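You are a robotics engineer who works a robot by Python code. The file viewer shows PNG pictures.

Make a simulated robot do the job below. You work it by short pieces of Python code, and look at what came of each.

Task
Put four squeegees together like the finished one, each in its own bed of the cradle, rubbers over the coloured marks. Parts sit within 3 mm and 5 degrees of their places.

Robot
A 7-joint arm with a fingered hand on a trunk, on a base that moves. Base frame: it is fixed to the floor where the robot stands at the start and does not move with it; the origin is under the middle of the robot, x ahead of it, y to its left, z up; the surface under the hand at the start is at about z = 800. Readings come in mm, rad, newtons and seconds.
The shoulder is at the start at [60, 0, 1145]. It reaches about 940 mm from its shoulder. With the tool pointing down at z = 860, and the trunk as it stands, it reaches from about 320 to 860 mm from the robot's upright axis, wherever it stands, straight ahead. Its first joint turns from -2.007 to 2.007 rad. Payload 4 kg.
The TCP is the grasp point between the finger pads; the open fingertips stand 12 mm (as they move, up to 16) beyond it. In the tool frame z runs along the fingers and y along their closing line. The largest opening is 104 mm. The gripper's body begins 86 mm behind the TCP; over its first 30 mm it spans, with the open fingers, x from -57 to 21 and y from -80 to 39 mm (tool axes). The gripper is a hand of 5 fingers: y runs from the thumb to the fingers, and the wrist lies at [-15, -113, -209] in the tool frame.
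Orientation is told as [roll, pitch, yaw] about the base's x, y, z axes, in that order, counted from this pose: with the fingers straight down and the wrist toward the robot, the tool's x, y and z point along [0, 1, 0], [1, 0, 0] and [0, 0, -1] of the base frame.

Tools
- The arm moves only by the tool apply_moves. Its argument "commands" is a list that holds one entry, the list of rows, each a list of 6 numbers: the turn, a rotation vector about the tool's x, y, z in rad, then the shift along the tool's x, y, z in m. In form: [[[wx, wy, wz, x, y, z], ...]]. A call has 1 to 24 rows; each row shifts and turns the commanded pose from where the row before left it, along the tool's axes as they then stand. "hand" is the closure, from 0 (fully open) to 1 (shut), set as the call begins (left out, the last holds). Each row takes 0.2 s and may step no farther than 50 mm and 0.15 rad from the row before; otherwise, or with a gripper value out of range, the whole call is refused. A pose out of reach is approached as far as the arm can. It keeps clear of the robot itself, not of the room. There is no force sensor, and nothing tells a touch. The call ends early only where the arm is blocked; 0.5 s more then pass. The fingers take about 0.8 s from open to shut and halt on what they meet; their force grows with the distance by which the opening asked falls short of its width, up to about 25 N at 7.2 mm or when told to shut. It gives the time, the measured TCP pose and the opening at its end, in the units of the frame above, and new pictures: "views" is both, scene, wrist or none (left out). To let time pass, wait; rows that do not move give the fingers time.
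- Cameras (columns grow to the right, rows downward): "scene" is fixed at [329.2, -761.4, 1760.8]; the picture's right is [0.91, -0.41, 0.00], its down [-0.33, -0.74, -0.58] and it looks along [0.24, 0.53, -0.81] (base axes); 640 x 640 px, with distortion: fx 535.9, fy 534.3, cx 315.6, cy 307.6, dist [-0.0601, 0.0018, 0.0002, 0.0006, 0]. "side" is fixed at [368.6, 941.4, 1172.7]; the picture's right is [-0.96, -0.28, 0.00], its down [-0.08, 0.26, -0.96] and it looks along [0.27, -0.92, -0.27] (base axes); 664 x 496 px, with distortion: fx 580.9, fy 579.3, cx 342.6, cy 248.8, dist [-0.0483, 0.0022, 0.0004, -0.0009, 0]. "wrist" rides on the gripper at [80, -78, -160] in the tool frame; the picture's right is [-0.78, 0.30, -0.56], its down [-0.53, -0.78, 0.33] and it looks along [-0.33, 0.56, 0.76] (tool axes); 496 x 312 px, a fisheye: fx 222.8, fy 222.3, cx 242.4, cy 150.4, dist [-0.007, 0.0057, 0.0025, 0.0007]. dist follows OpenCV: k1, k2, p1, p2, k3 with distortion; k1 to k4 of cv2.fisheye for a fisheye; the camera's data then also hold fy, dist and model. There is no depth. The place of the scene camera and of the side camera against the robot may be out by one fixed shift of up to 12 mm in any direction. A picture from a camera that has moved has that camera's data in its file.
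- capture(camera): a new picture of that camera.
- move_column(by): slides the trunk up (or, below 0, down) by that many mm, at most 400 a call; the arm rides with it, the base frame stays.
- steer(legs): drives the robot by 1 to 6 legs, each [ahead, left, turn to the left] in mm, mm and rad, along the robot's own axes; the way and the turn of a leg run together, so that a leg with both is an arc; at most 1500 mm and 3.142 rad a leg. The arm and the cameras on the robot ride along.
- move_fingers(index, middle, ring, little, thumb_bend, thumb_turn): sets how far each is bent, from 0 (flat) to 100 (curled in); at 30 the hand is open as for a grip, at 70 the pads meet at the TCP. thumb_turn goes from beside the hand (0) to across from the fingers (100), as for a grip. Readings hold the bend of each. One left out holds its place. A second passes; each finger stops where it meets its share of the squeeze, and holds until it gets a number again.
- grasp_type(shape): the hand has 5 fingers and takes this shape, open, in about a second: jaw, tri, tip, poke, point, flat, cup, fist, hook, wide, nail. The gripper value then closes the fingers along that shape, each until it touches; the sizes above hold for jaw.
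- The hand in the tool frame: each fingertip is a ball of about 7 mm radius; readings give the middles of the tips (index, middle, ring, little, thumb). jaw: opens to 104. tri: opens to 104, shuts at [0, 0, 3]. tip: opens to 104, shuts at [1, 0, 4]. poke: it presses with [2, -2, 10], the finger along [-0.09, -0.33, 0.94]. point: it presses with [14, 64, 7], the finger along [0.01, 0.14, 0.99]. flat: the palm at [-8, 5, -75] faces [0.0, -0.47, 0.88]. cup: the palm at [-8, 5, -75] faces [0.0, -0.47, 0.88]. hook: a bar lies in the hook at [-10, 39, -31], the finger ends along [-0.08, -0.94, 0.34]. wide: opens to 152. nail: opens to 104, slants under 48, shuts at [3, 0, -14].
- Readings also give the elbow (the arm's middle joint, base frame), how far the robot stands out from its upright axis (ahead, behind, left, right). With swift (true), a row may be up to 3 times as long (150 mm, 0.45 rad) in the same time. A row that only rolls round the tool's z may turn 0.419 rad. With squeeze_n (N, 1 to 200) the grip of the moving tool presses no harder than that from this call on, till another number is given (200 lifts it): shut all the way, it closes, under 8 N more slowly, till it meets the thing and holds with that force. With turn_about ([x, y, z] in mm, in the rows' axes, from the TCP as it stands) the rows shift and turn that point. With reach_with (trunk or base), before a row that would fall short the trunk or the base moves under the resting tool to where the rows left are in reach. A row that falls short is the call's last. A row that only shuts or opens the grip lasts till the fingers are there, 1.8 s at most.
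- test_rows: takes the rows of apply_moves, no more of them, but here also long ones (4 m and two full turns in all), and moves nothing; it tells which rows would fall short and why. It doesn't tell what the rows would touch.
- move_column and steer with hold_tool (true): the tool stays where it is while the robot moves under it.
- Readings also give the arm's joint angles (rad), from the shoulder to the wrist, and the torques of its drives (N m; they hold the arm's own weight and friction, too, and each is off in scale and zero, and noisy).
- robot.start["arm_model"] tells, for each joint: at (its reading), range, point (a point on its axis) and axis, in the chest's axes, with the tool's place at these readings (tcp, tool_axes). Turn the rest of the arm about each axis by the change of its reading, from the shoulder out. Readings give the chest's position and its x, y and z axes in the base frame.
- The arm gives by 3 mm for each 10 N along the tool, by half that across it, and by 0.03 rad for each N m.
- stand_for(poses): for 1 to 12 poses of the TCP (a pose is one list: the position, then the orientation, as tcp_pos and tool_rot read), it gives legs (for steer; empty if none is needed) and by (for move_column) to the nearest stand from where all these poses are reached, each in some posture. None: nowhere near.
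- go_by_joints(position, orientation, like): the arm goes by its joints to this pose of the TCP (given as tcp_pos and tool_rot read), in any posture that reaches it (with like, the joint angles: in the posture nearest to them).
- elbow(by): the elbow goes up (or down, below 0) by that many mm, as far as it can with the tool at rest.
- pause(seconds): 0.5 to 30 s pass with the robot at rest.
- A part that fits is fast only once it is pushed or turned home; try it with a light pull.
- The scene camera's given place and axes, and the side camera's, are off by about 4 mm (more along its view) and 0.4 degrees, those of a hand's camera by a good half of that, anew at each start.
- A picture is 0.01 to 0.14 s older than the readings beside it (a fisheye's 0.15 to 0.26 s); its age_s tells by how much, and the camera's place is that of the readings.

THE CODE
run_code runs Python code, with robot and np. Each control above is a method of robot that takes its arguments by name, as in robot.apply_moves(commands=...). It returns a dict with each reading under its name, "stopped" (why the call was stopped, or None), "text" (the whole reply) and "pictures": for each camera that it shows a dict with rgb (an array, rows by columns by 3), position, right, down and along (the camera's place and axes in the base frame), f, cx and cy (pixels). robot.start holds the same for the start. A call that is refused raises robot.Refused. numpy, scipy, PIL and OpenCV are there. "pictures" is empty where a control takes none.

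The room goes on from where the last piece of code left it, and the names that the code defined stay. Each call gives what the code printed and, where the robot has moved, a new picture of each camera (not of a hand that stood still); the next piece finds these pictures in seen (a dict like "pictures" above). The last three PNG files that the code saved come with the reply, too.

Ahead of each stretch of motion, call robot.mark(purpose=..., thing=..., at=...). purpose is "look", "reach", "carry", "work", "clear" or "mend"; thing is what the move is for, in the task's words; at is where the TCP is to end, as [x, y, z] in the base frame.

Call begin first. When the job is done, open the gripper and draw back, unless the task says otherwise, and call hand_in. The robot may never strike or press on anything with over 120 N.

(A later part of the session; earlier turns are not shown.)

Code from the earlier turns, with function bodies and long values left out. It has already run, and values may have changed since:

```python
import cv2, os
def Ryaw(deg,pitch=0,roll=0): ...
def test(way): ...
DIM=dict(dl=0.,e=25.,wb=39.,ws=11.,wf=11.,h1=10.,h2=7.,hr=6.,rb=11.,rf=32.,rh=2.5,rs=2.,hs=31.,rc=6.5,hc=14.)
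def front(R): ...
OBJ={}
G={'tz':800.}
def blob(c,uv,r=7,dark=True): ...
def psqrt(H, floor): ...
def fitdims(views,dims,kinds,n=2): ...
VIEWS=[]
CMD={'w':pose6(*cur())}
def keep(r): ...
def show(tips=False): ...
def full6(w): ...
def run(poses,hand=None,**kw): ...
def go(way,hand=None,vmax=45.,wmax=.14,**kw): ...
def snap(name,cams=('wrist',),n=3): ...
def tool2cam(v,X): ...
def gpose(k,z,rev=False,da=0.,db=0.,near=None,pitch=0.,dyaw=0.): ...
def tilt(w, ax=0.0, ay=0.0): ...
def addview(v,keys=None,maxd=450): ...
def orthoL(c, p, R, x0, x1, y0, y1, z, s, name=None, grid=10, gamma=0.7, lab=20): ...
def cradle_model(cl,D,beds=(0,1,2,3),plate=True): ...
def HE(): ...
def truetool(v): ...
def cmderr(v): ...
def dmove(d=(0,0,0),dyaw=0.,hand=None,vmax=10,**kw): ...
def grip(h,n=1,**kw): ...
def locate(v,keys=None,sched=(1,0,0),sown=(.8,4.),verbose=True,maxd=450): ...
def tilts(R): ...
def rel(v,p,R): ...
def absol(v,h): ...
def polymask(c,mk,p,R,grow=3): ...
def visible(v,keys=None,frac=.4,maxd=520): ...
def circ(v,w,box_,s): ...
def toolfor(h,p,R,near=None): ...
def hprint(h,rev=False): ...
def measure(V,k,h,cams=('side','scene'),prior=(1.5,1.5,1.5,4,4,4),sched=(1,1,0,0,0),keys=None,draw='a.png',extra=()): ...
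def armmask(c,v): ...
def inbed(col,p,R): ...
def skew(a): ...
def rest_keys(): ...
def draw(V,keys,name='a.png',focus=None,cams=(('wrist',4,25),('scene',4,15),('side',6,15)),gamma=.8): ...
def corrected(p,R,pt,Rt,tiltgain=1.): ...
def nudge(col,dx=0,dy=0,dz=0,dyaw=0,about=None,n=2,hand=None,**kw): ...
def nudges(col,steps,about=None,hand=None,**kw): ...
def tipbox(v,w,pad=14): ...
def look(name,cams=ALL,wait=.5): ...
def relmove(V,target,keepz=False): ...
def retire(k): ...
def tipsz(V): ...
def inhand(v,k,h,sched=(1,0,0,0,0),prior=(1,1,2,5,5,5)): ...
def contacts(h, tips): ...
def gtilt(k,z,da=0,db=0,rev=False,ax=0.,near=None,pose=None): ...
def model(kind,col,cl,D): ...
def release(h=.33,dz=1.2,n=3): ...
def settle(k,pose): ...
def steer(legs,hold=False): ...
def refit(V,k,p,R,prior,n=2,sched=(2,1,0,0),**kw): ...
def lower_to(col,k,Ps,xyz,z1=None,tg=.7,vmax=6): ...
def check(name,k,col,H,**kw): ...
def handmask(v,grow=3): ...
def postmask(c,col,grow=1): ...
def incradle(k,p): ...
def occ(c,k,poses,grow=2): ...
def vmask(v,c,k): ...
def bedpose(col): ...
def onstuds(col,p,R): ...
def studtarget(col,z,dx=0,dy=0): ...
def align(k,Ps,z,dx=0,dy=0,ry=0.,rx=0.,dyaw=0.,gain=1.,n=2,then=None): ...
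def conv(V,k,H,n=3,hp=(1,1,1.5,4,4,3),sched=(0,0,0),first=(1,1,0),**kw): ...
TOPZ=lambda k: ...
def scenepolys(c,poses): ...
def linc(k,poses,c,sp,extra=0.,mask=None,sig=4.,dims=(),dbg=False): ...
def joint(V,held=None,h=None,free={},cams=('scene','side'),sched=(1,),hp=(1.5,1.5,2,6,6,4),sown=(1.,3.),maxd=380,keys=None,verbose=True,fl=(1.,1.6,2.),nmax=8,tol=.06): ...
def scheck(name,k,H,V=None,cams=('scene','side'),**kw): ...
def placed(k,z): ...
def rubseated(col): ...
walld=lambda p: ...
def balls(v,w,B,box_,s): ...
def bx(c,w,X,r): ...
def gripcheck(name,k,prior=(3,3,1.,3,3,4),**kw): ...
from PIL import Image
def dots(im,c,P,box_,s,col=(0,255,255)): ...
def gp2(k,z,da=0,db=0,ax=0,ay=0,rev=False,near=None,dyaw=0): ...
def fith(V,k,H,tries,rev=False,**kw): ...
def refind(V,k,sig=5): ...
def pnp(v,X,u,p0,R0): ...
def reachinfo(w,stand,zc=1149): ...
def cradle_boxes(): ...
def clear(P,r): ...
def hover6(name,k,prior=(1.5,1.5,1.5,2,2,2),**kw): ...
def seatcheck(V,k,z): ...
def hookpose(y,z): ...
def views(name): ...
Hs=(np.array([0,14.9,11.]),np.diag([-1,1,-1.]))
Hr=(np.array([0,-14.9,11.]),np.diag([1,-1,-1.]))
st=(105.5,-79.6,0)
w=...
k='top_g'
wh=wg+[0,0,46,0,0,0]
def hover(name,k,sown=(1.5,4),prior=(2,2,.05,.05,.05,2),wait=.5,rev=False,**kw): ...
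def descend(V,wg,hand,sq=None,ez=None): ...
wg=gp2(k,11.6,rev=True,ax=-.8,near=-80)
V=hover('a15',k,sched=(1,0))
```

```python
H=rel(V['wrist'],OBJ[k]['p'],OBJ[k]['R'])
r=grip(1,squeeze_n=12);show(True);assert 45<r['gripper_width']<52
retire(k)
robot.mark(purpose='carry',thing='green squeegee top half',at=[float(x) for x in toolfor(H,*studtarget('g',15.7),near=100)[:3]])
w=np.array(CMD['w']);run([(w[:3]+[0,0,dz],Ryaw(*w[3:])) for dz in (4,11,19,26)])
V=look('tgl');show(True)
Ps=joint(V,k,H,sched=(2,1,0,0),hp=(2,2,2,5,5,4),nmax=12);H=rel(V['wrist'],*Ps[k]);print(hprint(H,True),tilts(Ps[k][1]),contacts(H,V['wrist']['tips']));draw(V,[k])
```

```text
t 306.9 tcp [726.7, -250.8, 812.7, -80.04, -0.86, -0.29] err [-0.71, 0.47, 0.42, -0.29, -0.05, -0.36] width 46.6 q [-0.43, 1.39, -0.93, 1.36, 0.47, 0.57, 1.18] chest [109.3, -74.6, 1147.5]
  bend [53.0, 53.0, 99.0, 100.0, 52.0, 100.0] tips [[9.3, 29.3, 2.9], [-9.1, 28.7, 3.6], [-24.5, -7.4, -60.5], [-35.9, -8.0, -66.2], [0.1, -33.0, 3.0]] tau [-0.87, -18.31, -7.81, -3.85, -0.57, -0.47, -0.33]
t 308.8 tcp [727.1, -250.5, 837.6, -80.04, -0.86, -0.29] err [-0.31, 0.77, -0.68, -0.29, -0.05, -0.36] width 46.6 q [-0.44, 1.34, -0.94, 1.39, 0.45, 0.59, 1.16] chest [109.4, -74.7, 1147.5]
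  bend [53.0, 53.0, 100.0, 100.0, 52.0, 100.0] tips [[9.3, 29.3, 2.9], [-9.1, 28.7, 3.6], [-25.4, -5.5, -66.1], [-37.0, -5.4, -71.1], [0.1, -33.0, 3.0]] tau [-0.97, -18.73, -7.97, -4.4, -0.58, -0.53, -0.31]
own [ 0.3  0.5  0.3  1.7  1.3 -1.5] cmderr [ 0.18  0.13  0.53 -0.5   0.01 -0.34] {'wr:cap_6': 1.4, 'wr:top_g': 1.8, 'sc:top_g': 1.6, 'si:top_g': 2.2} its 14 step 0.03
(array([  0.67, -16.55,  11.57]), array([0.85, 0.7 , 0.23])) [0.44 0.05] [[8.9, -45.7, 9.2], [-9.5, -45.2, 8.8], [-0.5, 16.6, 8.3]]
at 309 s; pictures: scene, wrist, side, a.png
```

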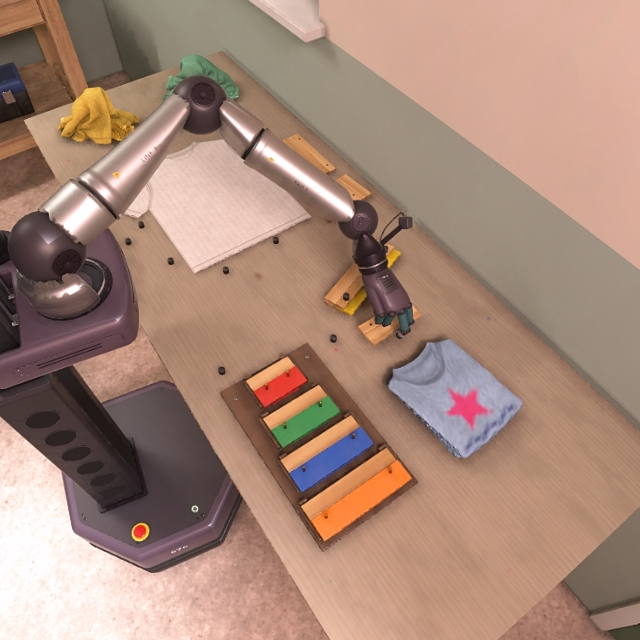

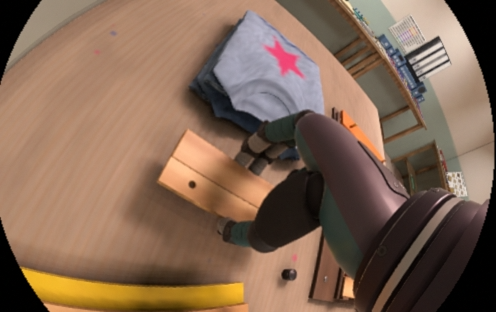

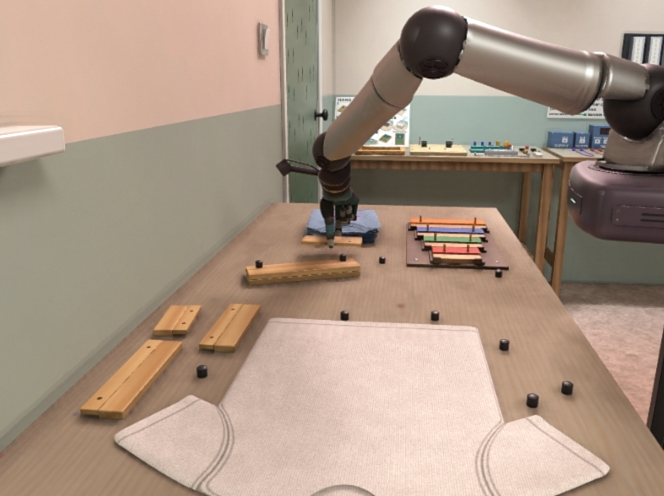

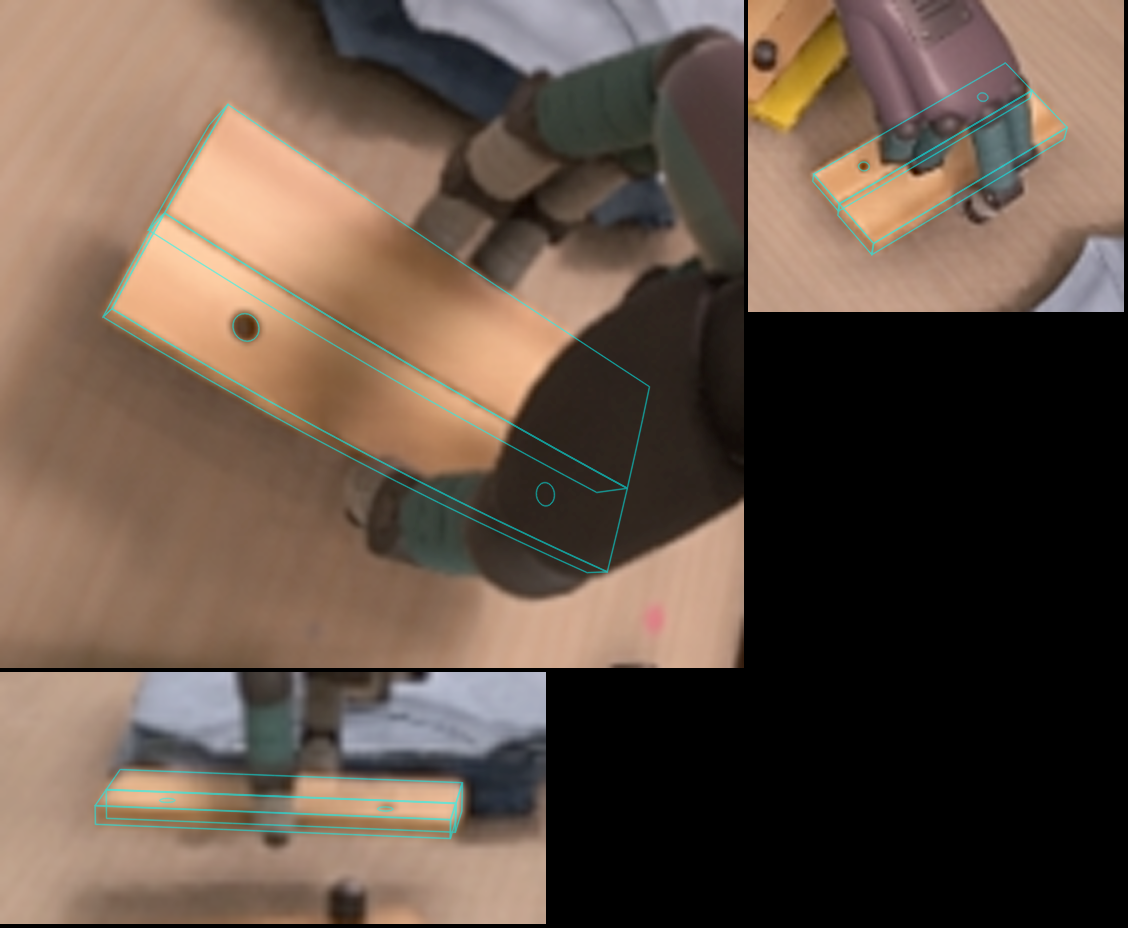

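```python
pt,Rt=studtarget('g',35);wt=toolfor(H,pt,Rt,near=100)-np.array([0,.5,0,-.4,0,0]);print(wt.round(1))
w=np.array(CMD['w'])
way=[[w[0]-20,w[1]-2,872,w[3]+12,0,0],[wt[0]+30,wt[1]+12,874,wt[3]-16,wt[4],wt[5]],list(wt)]
t=test(way);print(t);assert t.startswith('every')
go(way,vmax=35,wmax=.14)
def scheck(name,k,H,V=None,cams=('scene','side'),base=True,**kw):
    col=k[-1];V=V or look(name);show();rev=H[1][0,0]>0
    Ps=joint(V,k,H,cams=cams,**{'nmax':12,**kw});H=rel(V['wrist'],*Ps[k]);print(hprint(H,rev),onstuds(col,*Ps[k]));draw(V,[k],cams=(('wrist',4,20),('scene',5,10),('side',8,15)));return V,Ps,H
V,Ps,H=scheck('tgh',k,H,sched=(2,1,0,0))
```

```text
[ 4.721e+02 -3.524e+02  8.552e+02  1.005e+02 -9.000e-01 -7.000e-01]
every row is in reach
fingertips at the last pose, as now bent (base frame): [[458.0, -325.0, 850.0], [476.0, -322.0, 851.0], [497.0, -353.0, 920.0], [509.0, -352.0, 926.0], [478.0, -384.0, 850.0]]
t 315.0 tcp [472.4, -348.7, 855.3, 99.98, -0.74, -0.52] err [0.25, 3.7, 0.15, -0.49, 0.11, 0.19] width 46.2 q [1.57, 1.57, 1.32, 1.48, -0.91, 1.52, -1.95] chest [107.8, -77.7, 1151.2]
own [ 0.6  0.  -0.7 -5.1 -2.2 -0.9] cmderr [-1.73  3.07  0.55 -0.59  0.42 -0.01] {'wr:rub_b': 1.5, 'wr:rub_r': 1.1, 'wr:rub_g': 1.5, 'wr:base_b': 1.8, 'wr:base_g': 0.9, 'wr:base_r': 2.3, 'wr:cap_7': 1.3, 'wr:cradle': 4.8, 'wr:top_g': 1.3, 'sc:top_g': 3.0, 'si:top_g': 1.8} its 14 step 0.11
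(array([  0.98, -17.38,  11.63]), array([ 0.39,  0.4 , -0.49])) {'far': [1.63, -2.28, 35.81], 'near': [1.62, -1.53, 35.38], 'rot': [-0.05, 0.31, 0.53]}
at 315 s; pictures: scene, wrist, side, a.png
```

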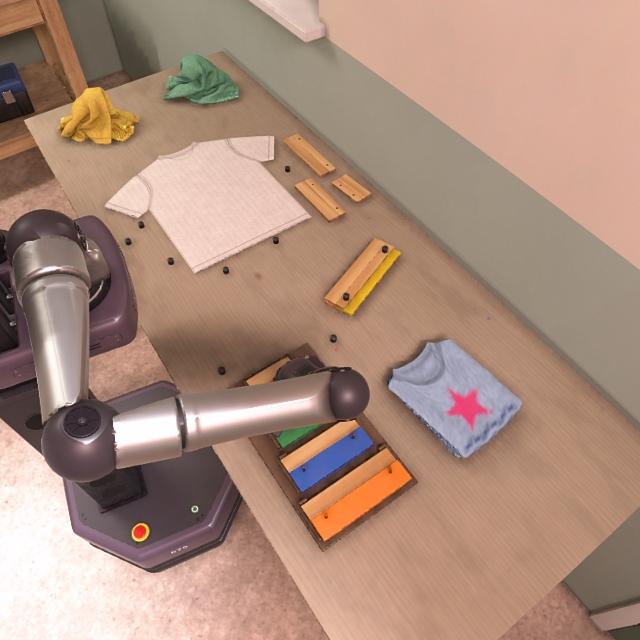

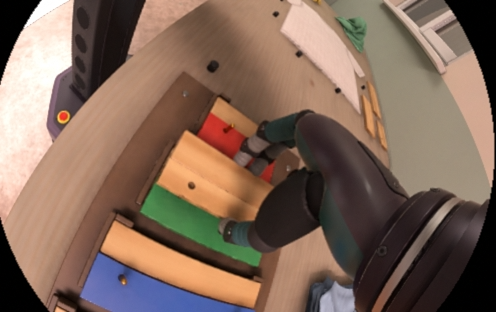

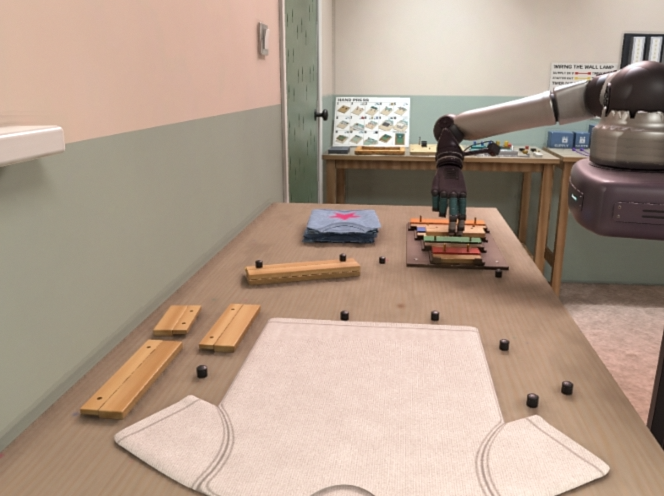

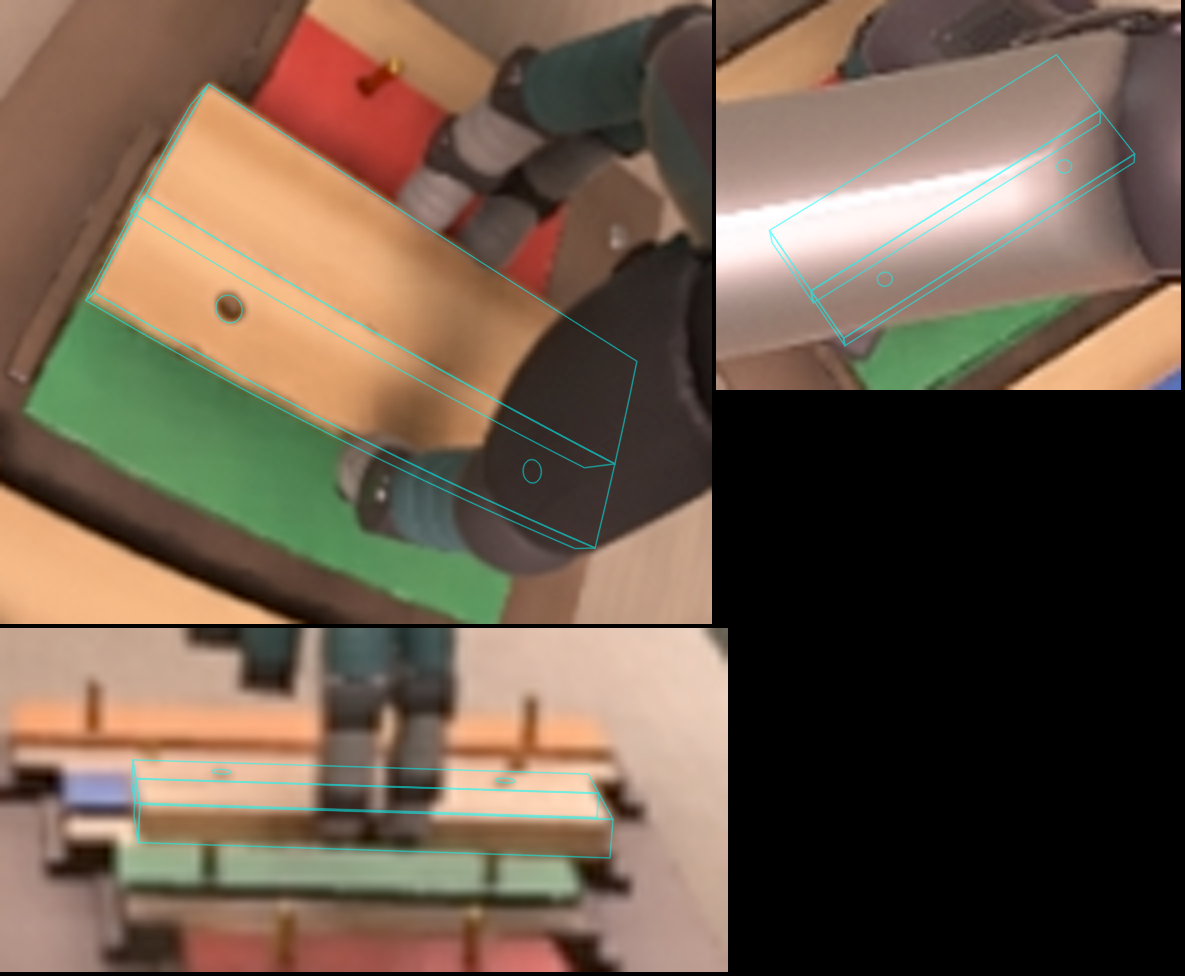

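```python
align(k,Ps,29.5,ry=0.,rx=0.,n=2)
V,Ps,H=scheck('tgh2',k,H,sched=(1,0,0),cams=('side',))
```

```text
t 316.4 tcp [472.8, -351.4, 849.2, 99.41, -0.86, -0.63] err [-1.46, 2.58, 0.16, -0.52, -0.05, -0.24] width 45.6 q [1.57, 1.58, 1.31, 1.46, -0.92, 1.52, -1.95] chest [107.8, -77.8, 1151.2]
own [ 1.2  0.4 -0.4 -5.  -1.7 -2.5] cmderr [-1.5   2.28  0.71 -0.56  0.26 -0.27] {'wr:rub_b': 1.6, 'wr:rub_r': 3.1, 'wr:rub_g': 1.6, 'wr:base_b': 9.8, 'wr:base_g': 1.1, 'wr:base_r': 2.3, 'wr:cap_7': 1.6, 'wr:cradle': 3.7, 'wr:top_g': 0.7, 'si:top_g': 1.4} its 13 step 0.06
(array([  1.35, -16.55,  12.62]), array([ 0.23, -0.08,  0.55])) {'far': [0.24, 0.66, 29.13], 'near': [0.23, -0.77, 28.1], 'rot': [-0.32, 0.74, -1.02]}
at 316 s; pictures: scene, wrist, side, a.png
```

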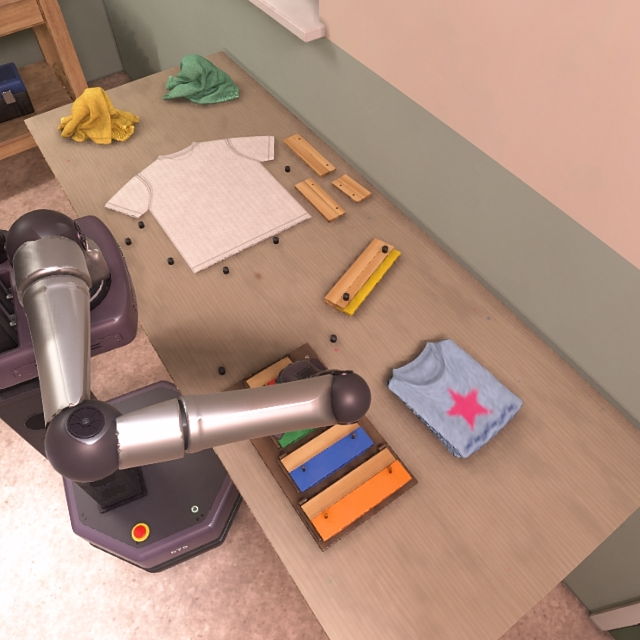

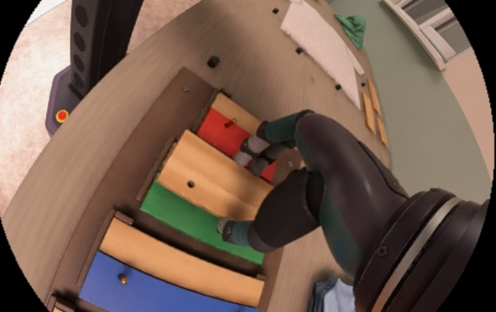

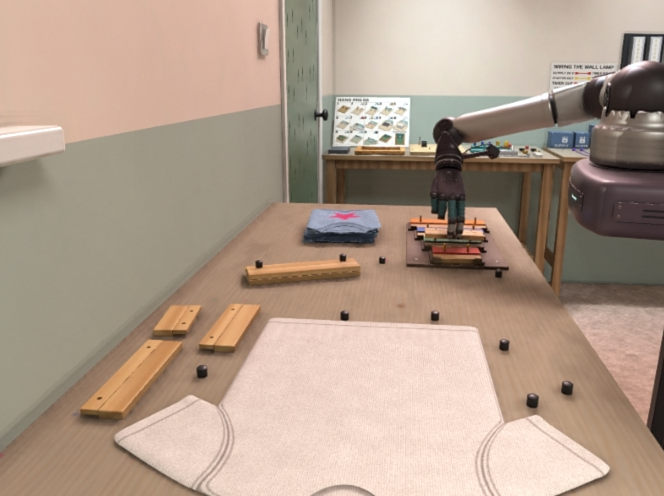

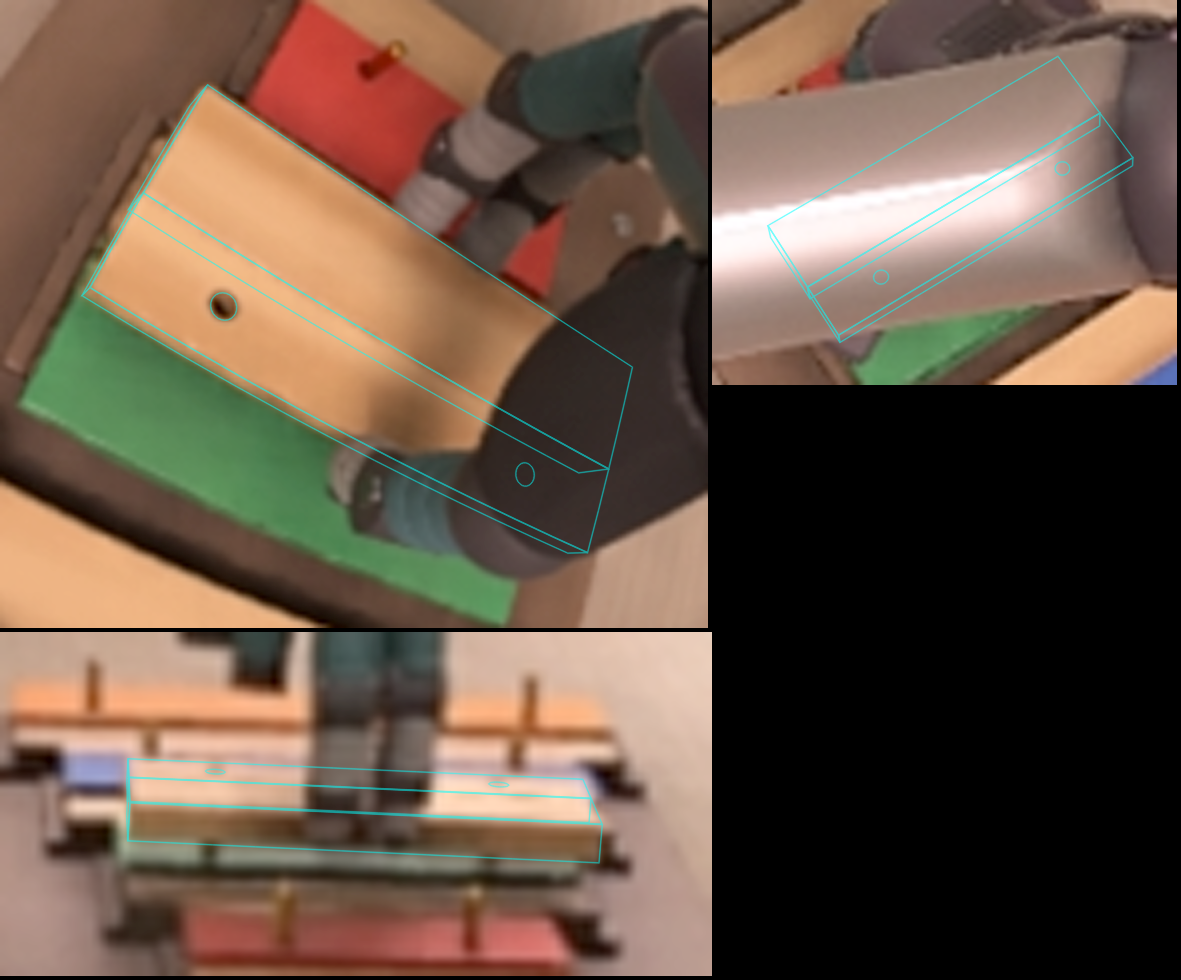

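```python
ims=[]
for nm in ('tglwr','tghwr','tgh2wr'):
    v=[u for u in VIEWS if u['name']==nm][-1];print(v['tips'][[0,1,4]].tolist())
    ims.append(np.asarray(v['raw']['rgb'],float))
b=[120,240,150,290]
def up(im,s=6): return cv2.resize(np.clip(im[b[0]:b[1],b[2]:b[3]],0,255).astype('uint8'),None,fx=s,fy=s,interpolation=cv2.INTER_CUBIC)
Image.fromarray(np.hstack([up(128+2*(ims[1]-ims[0])),up(128+2*(ims[2]-ims[1]))])).save('b.png')
for nm in ('tgh','tgh2'):
    U=views(nm);P=joint(U,k,H,sched=(1,0,0),cams=(),nmax=14,hp=(2,2,2,4,4,4));print(hprint(rel(U['wrist'],*P[k]),True),onstuds('g',*P[k]))
```

```text
[[9.3, 29.3, 2.9], [-9.1, 28.7, 3.6], [0.1, -33.0, 3.0]]
[[9.3, 29.3, 2.9], [-9.1, 28.7, 3.6], [-0.5, -32.2, 2.3]]
[[9.3, 29.3, 2.9], [-9.1, 28.7, 3.6], [0.4, -32.4, 2.2]]
own [ 0.8  0.1 -0.8 -4.7 -2.3 -0.4] cmderr [-1.52  3.1   0.4  -0.57  0.4  -0.01] {'wr:rub_b': 1.0, 'wr:rub_r': 1.0, 'wr:rub_g': 1.0, 'wr:base_b': 1.9, 'wr:base_g': 0.6, 'wr:base_r': 2.1, 'wr:cap_7': 0.9, 'wr:cradle': 3.5, 'wr:top_g': 0.1} its 12 step 0.04
(array([  0.83, -16.51,  12.91]), array([ 0.1,  0.7, -0.6])) {'far': [1.24, -3.26, 34.18], 'near': [1.24, -2.33, 34.15], 'rot': [-0.35, 0.02, 0.66]}
own [ 1.5  0.5 -0.3 -4.3 -1.8 -1.2] cmderr [-1.2   2.37  0.74 -0.49  0.22 -0.28] {'wr:rub_b': 1.5, 'wr:rub_r': 2.2, 'wr:rub_g': 1.4, 'wr:base_b': 6.6, 'wr:base_g': 0.8, 'wr:base_r': 2.0, 'wr:cap_7': 1.5, 'wr:cradle': 3.9, 'wr:top_g': 0.1} its 6 step 0.05
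(array([  1.37, -16.26,  13.46]), array([-0.21,  0.36,  0.47])) {'far': [-0.09, 0.2, 28.01], 'near': [-0.1, -1.0, 27.59], 'rot': [-0.8, 0.31, -0.86]}
at 316 s; pictures: b.png
```

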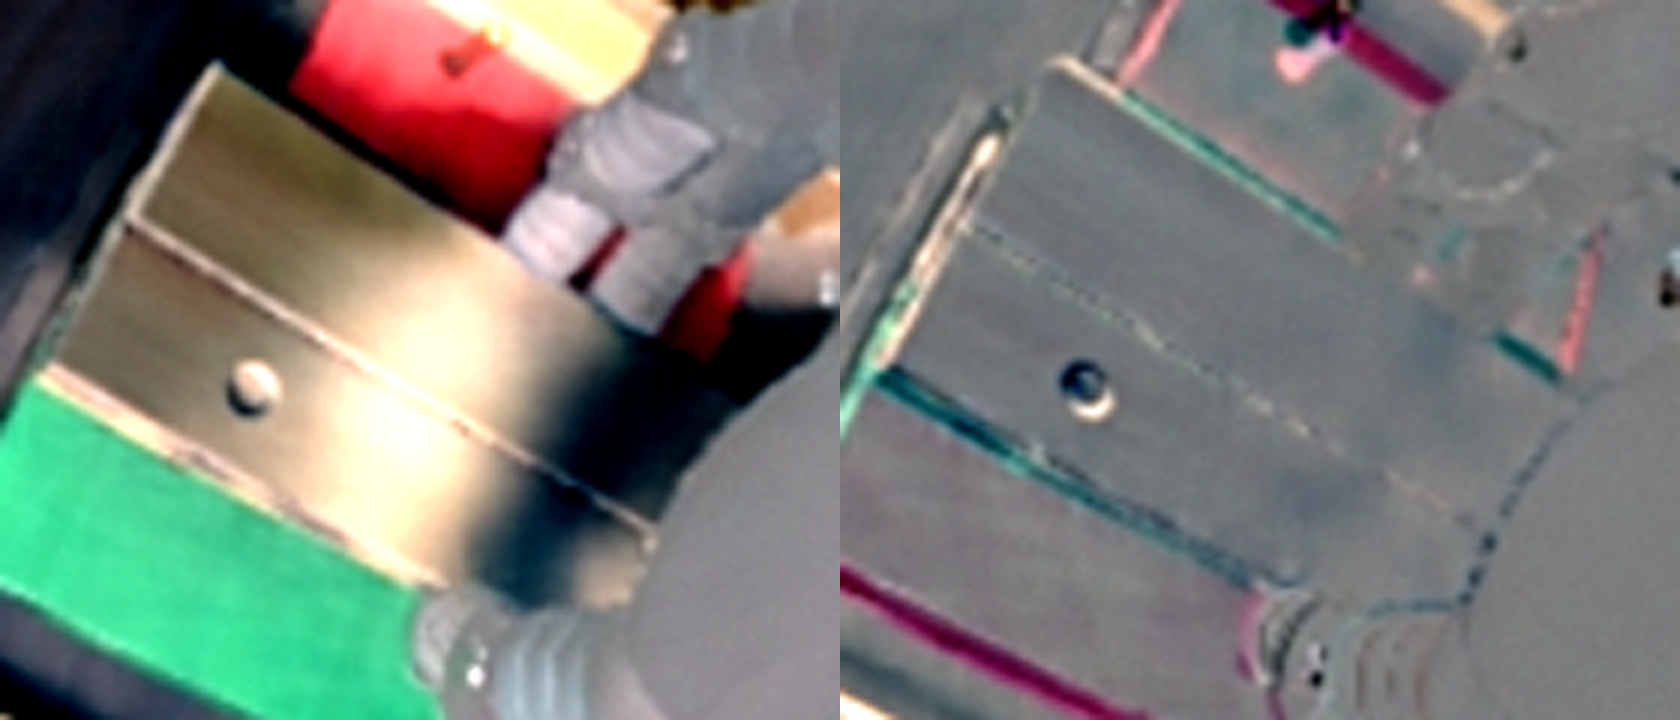

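```python
o=OBJ['base_g']
nudges('g',[(-.1,.2,0,.95),(-.1,.2,-1.5,.95),(-.1,.2,-3.5,.95),(-.1,.2,-6,.95)],about=o['p'])
V,Ps,H=scheck('tgh3',k,H,sched=(2,1,0,0),cams=('side',),hp=(1.5,1.5,3,8,8,4));print(contacts(H,V['wrist']['tips']))
```

```text
t 318.1 tcp [473.5, -351.9, 843.1, 100.38, -0.97, -0.57] err [-0.66, 2.26, 0.06, -0.5, -0.17, -0.18] width 45.7 q [1.56, 1.59, 1.31, 1.45, -0.93, 1.53, -1.96] chest [107.6, -77.3, 1149.1]
own [ 0.6  0.3  0.4 -1.6 -4.1 -2.1] cmderr [-1.31  1.98  1.15 -0.56  0.07 -0.31] {'wr:rub_b': 1.5, 'wr:rub_r': 1.9, 'wr:rub_g': 2.5, 'wr:base_b': 13.2, 'wr:base_g': 1.1, 'wr:base_r': 1.5, 'wr:cap_7': 2.3, 'wr:cradle': 3.0, 'wr:top_g': 0.8, 'si:top_g': 1.6} its 8 step 0.04
(array([  0.75, -16.83,  12.14]), array([ 1.16, -0.12, -0.46])) {'far': [-0.64, 0.05, 24.07], 'near': [-0.65, 1.36, 22.91], 'rot': [0.42, 0.83, 0.93]}
[[8.2, -46.0, 10.2], [-10.2, -45.3, 9.4], [-1.2, 15.8, 8.3]]
at 318 s; pictures: scene, wrist, side, a.png
```

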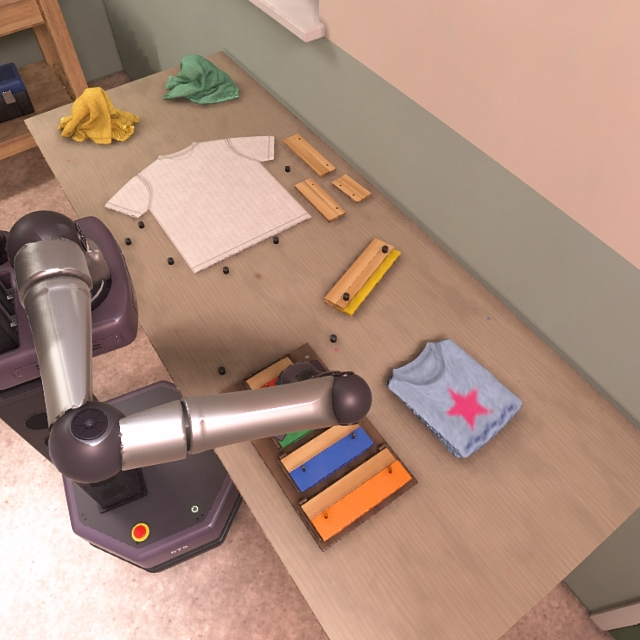

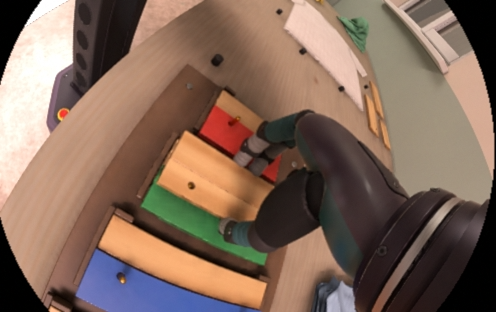

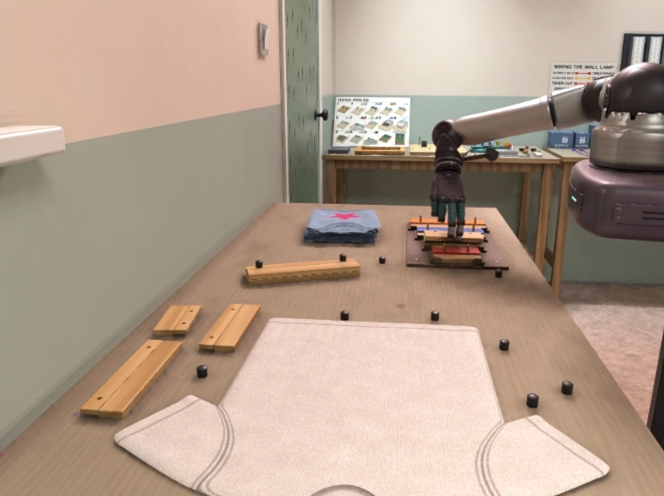

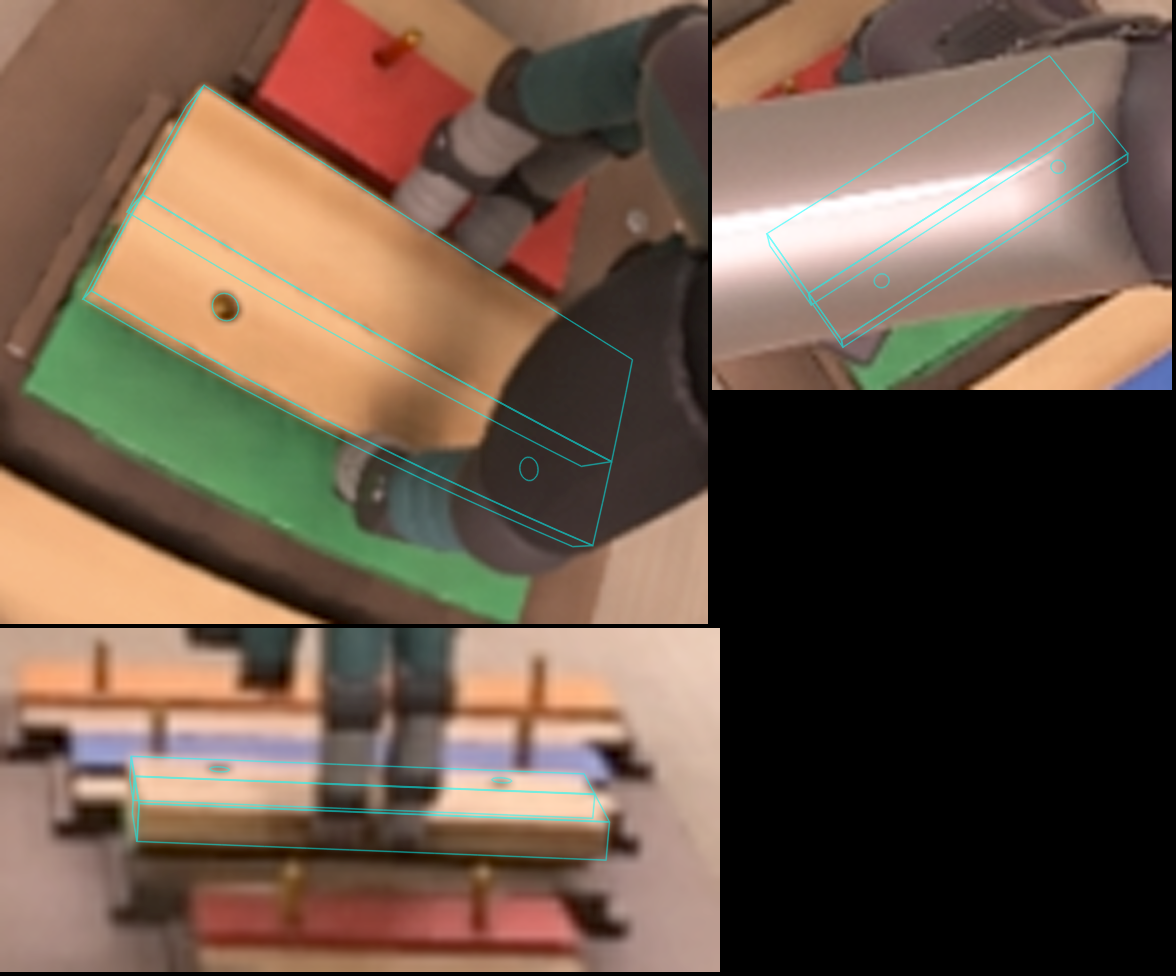

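```python
nudges('g',[(.2,-.2,-2.5,-.3),(.3,-.3,-5.5,-.4),(.3,-.3,-7.8,-.4)],about=o['p'])
robot.mark(purpose='clear',thing='green squeegee top half',at=[473,-352,868])
w=np.array(CMD['w']);run([(w[:3]+[0,0,dz],Ryaw(*w[3:])) for dz in (0,.5,6,20,33)],hand=1-59/104)
V=look('tgd');show();Ps=seatcheck(V,k,11.3)
```

```text
t 321.8 tcp [473.0, -351.1, 868.9, 100.1, -0.8, -0.29] err [-0.91, 2.82, 0.66, -0.39, 0.01, 0.11] width 59.1 q [1.57, 1.56, 1.34, 1.47, -0.9, 1.55, -1.93] chest [107.3, -77.5, 1151.5]
own [ 0.2  0.2  0.7  2.4 -3.5 -1.6] cmderr [-2.45  1.47  0.71 -0.53 -0.   -0.01] {'wr:top_g': 1.5, 'wr:rub_b': 1.5, 'wr:rub_r': 1.6, 'wr:rub_g': 1.3, 'wr:base_b': 11.2, 'wr:base_g': 0.4, 'wr:base_r': 3.3, 'wr:cap_7': 0.7, 'wr:cradle': 1.8, 'sc:top_g': 2.8, 'si:top_g': 2.1, 'si:base_g': 0.8} its 7 step 0.05
{'far': [-0.21, 0.05, 11.54], 'near': [-0.21, 0.61, 11.12], 'rot': [-0.79, 0.3, 0.41]} (array([ 0.49,  0.53, -0.  ]), array([ 0.  , -0.  , -0.07]))
at 322 s; pictures: scene, wrist, side, a.png
```

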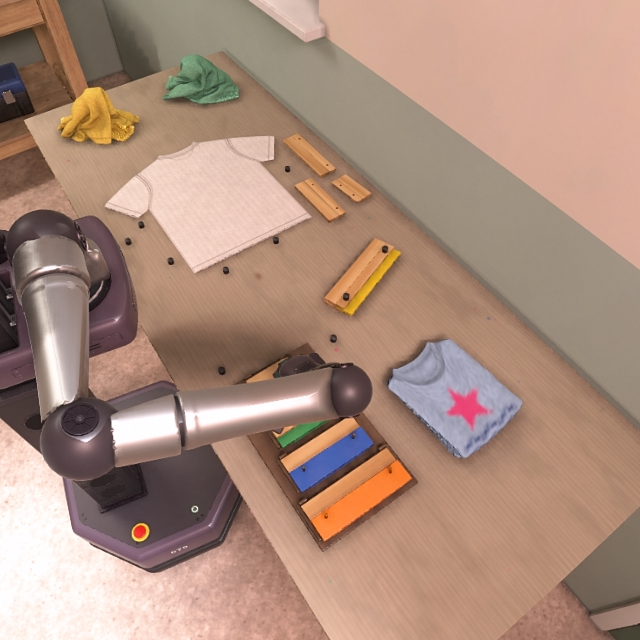

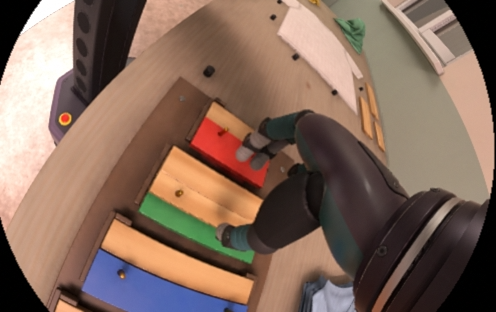

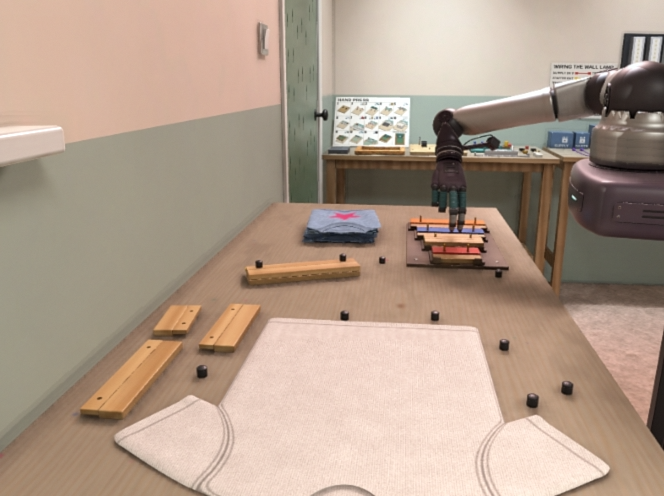

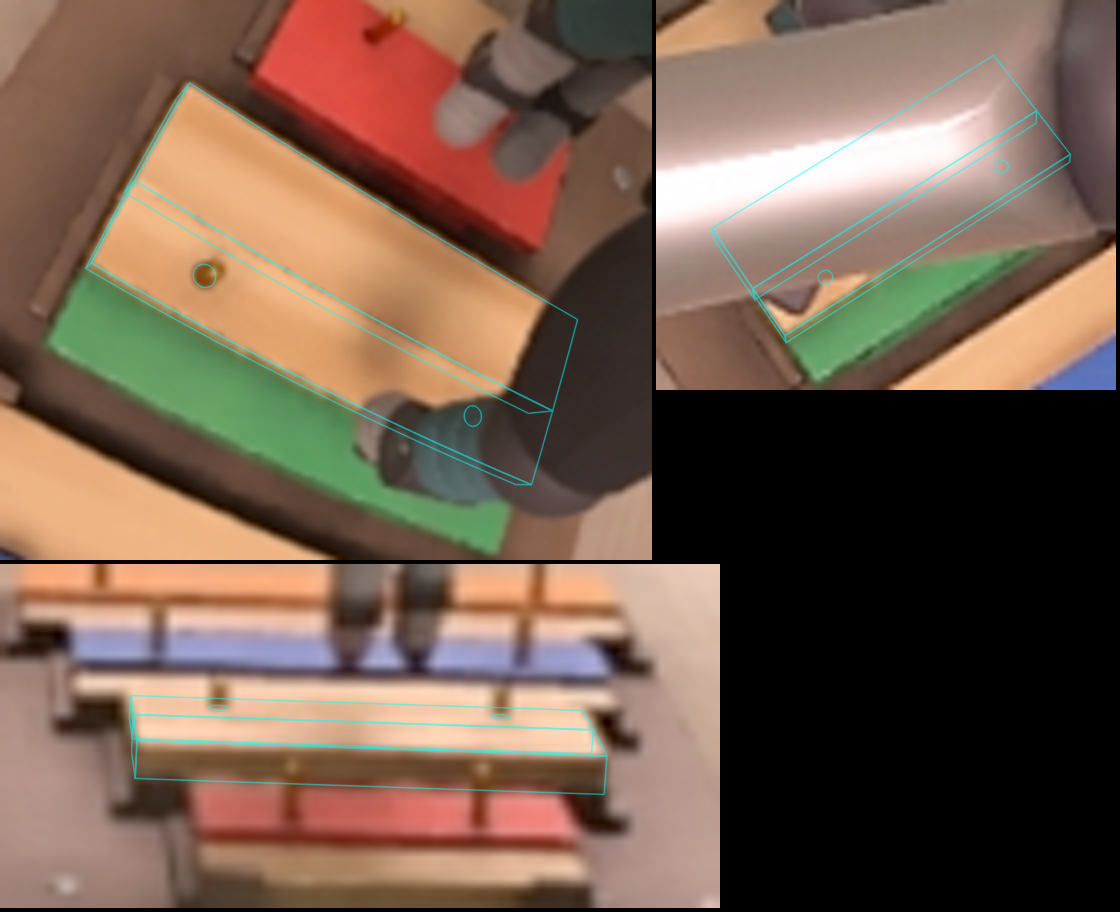

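```python
P=joint(V,free={'base_b':[1,1,.05,.05,.05,.6],'rub_b':[1,1,1,.05,.05,.6],'base_r':[1,1,.05,.05,.05,.6],'rub_r':[1,1,1,.05,.05,.6]},sched=(1,0,0),nmax=12)
for kk in ('base_b','rub_b','base_r','rub_r'): print(kk,inbed(kk[-1],*P[kk]),inbed(kk[-1],OBJ[kk]['p'],OBJ[kk]['R']))
k='top_b'
wg=gp2(k,11.6,ax=-.8,near=0);print(wg.round(1));wh=wg+[0,0,24,0,0,0]
way=[[490,-320,882,93,0,0],[740,150,872,16,0,0],list(wh)]
t=test(way);print(t);assert t.startswith('every')
robot.mark(purpose='reach',thing='blue squeegee top half',at=[float(x) for x in wg[:3]])
go(way,hand=1-61/104)
V=hover('a16',k)
```

```text
own [ 0.5  0.8  0.4  0.7 -4.1 -0.1] cmderr [-2.18  2.12  0.46 -0.44  0.1  -0.03] {'wr:top_g': 4.9, 'wr:rub_b': 1.9, 'wr:rub_r': 2.9, 'wr:rub_g': 1.4, 'wr:base_b': 5.6, 'wr:base_g': 0.7, 'wr:base_r': 3.0, 'wr:cap_7': 0.3, 'wr:cradle': 2.0, 'sc:base_b': 4.7, 'sc:rub_b': 1.8, 'sc:base_r': 2.0, 'sc:rub_r': 2.7, 'si:base_b': 1.9, 'si:rub_b': 2.1, 'si:base_r': 2.2, 'si:rub_r': 3.3} its 13 step 0.27
base_b (array([ 0.63, -0.41, -0.03]), array([ 0.01,  0.  , -0.01])) (array([ 1.12, -0.57,  0.  ]), array([0.  , 0.  , 0.12]))
rub_b (array([ 1.38, -0.23,  8.57]), array([-0.  , -0.01, -0.1 ])) (array([ 1.05, -0.39,  8.  ]), array([0., 0., 0.]))
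base_r (array([0.4 , 0.31, 0.  ]), array([ 0.  , -0.  ,  0.55])) (array([0.85, 0.33, 0.  ]), array([0.  , 0.  , 0.31]))
rub_r (array([ 0.41, -0.43,  7.22]), array([0.  , 0.  , 1.08])) (array([0.77, 0.38, 8.  ]), array([0.  , 0.  , 1.12]))
[ 7.590e+02  1.777e+02  8.131e+02  1.000e+01 -8.000e-01  0.000e+00]
every row is in reach
fingertips at the last pose, as now bent (base frame): [[794.0, 193.0, 833.0], [797.0, 176.0, 833.0], [756.0, 152.0, 892.0], [757.0, 141.0, 898.0], [722.0, 171.0, 833.0]]
t 326.3 tcp [762.9, 181.3, 835.6, 9.68, -0.57, -0.17] err [3.86, 3.63, -1.46, -0.35, 0.23, -0.17] width 60.4 q [-0.56, 1.08, -0.19, 1.38, -0.55, 0.08, 0.88] chest [108.8, -74.6, 1143.9]
  bend [47.0, 47.0, 95.0, 96.0, 47.0, 100.0] tips [[8.9, 37.8, 4.4], [-7.9, 37.4, 3.7], [-25.1, -6.8, -56.7], [-36.4, -7.9, -62.1], [0.2, -37.9, 3.0]] tau [-1.08, -20.25, -2.73, -7.45, -0.24, -0.75, -0.32]
own [ 0.5 -0.7  1.3  2.4  7.   1.8] cmderr [ 2.56  2.61 -0.5  -0.24  0.65  0.12] {'wr:top_o': 8.4, 'wr:top_b': 2.0, 'wr:top_r': 1.6, 'wr:cap_5': 2.8, 'sc:top_b': 0.8, 'si:top_b': 1.6} its 9 step 0.03
moved [ 0.09  0.22 -0.  ] -0.14 tips over table [30.8 31.5 32. ] tips in part [[-10.7, 25.8, 30.8], [6.1, 25.3, 31.5], [-2.2, -49.9, 32.0]]
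at 326 s; pictures: scene, wrist, side, a.png
```

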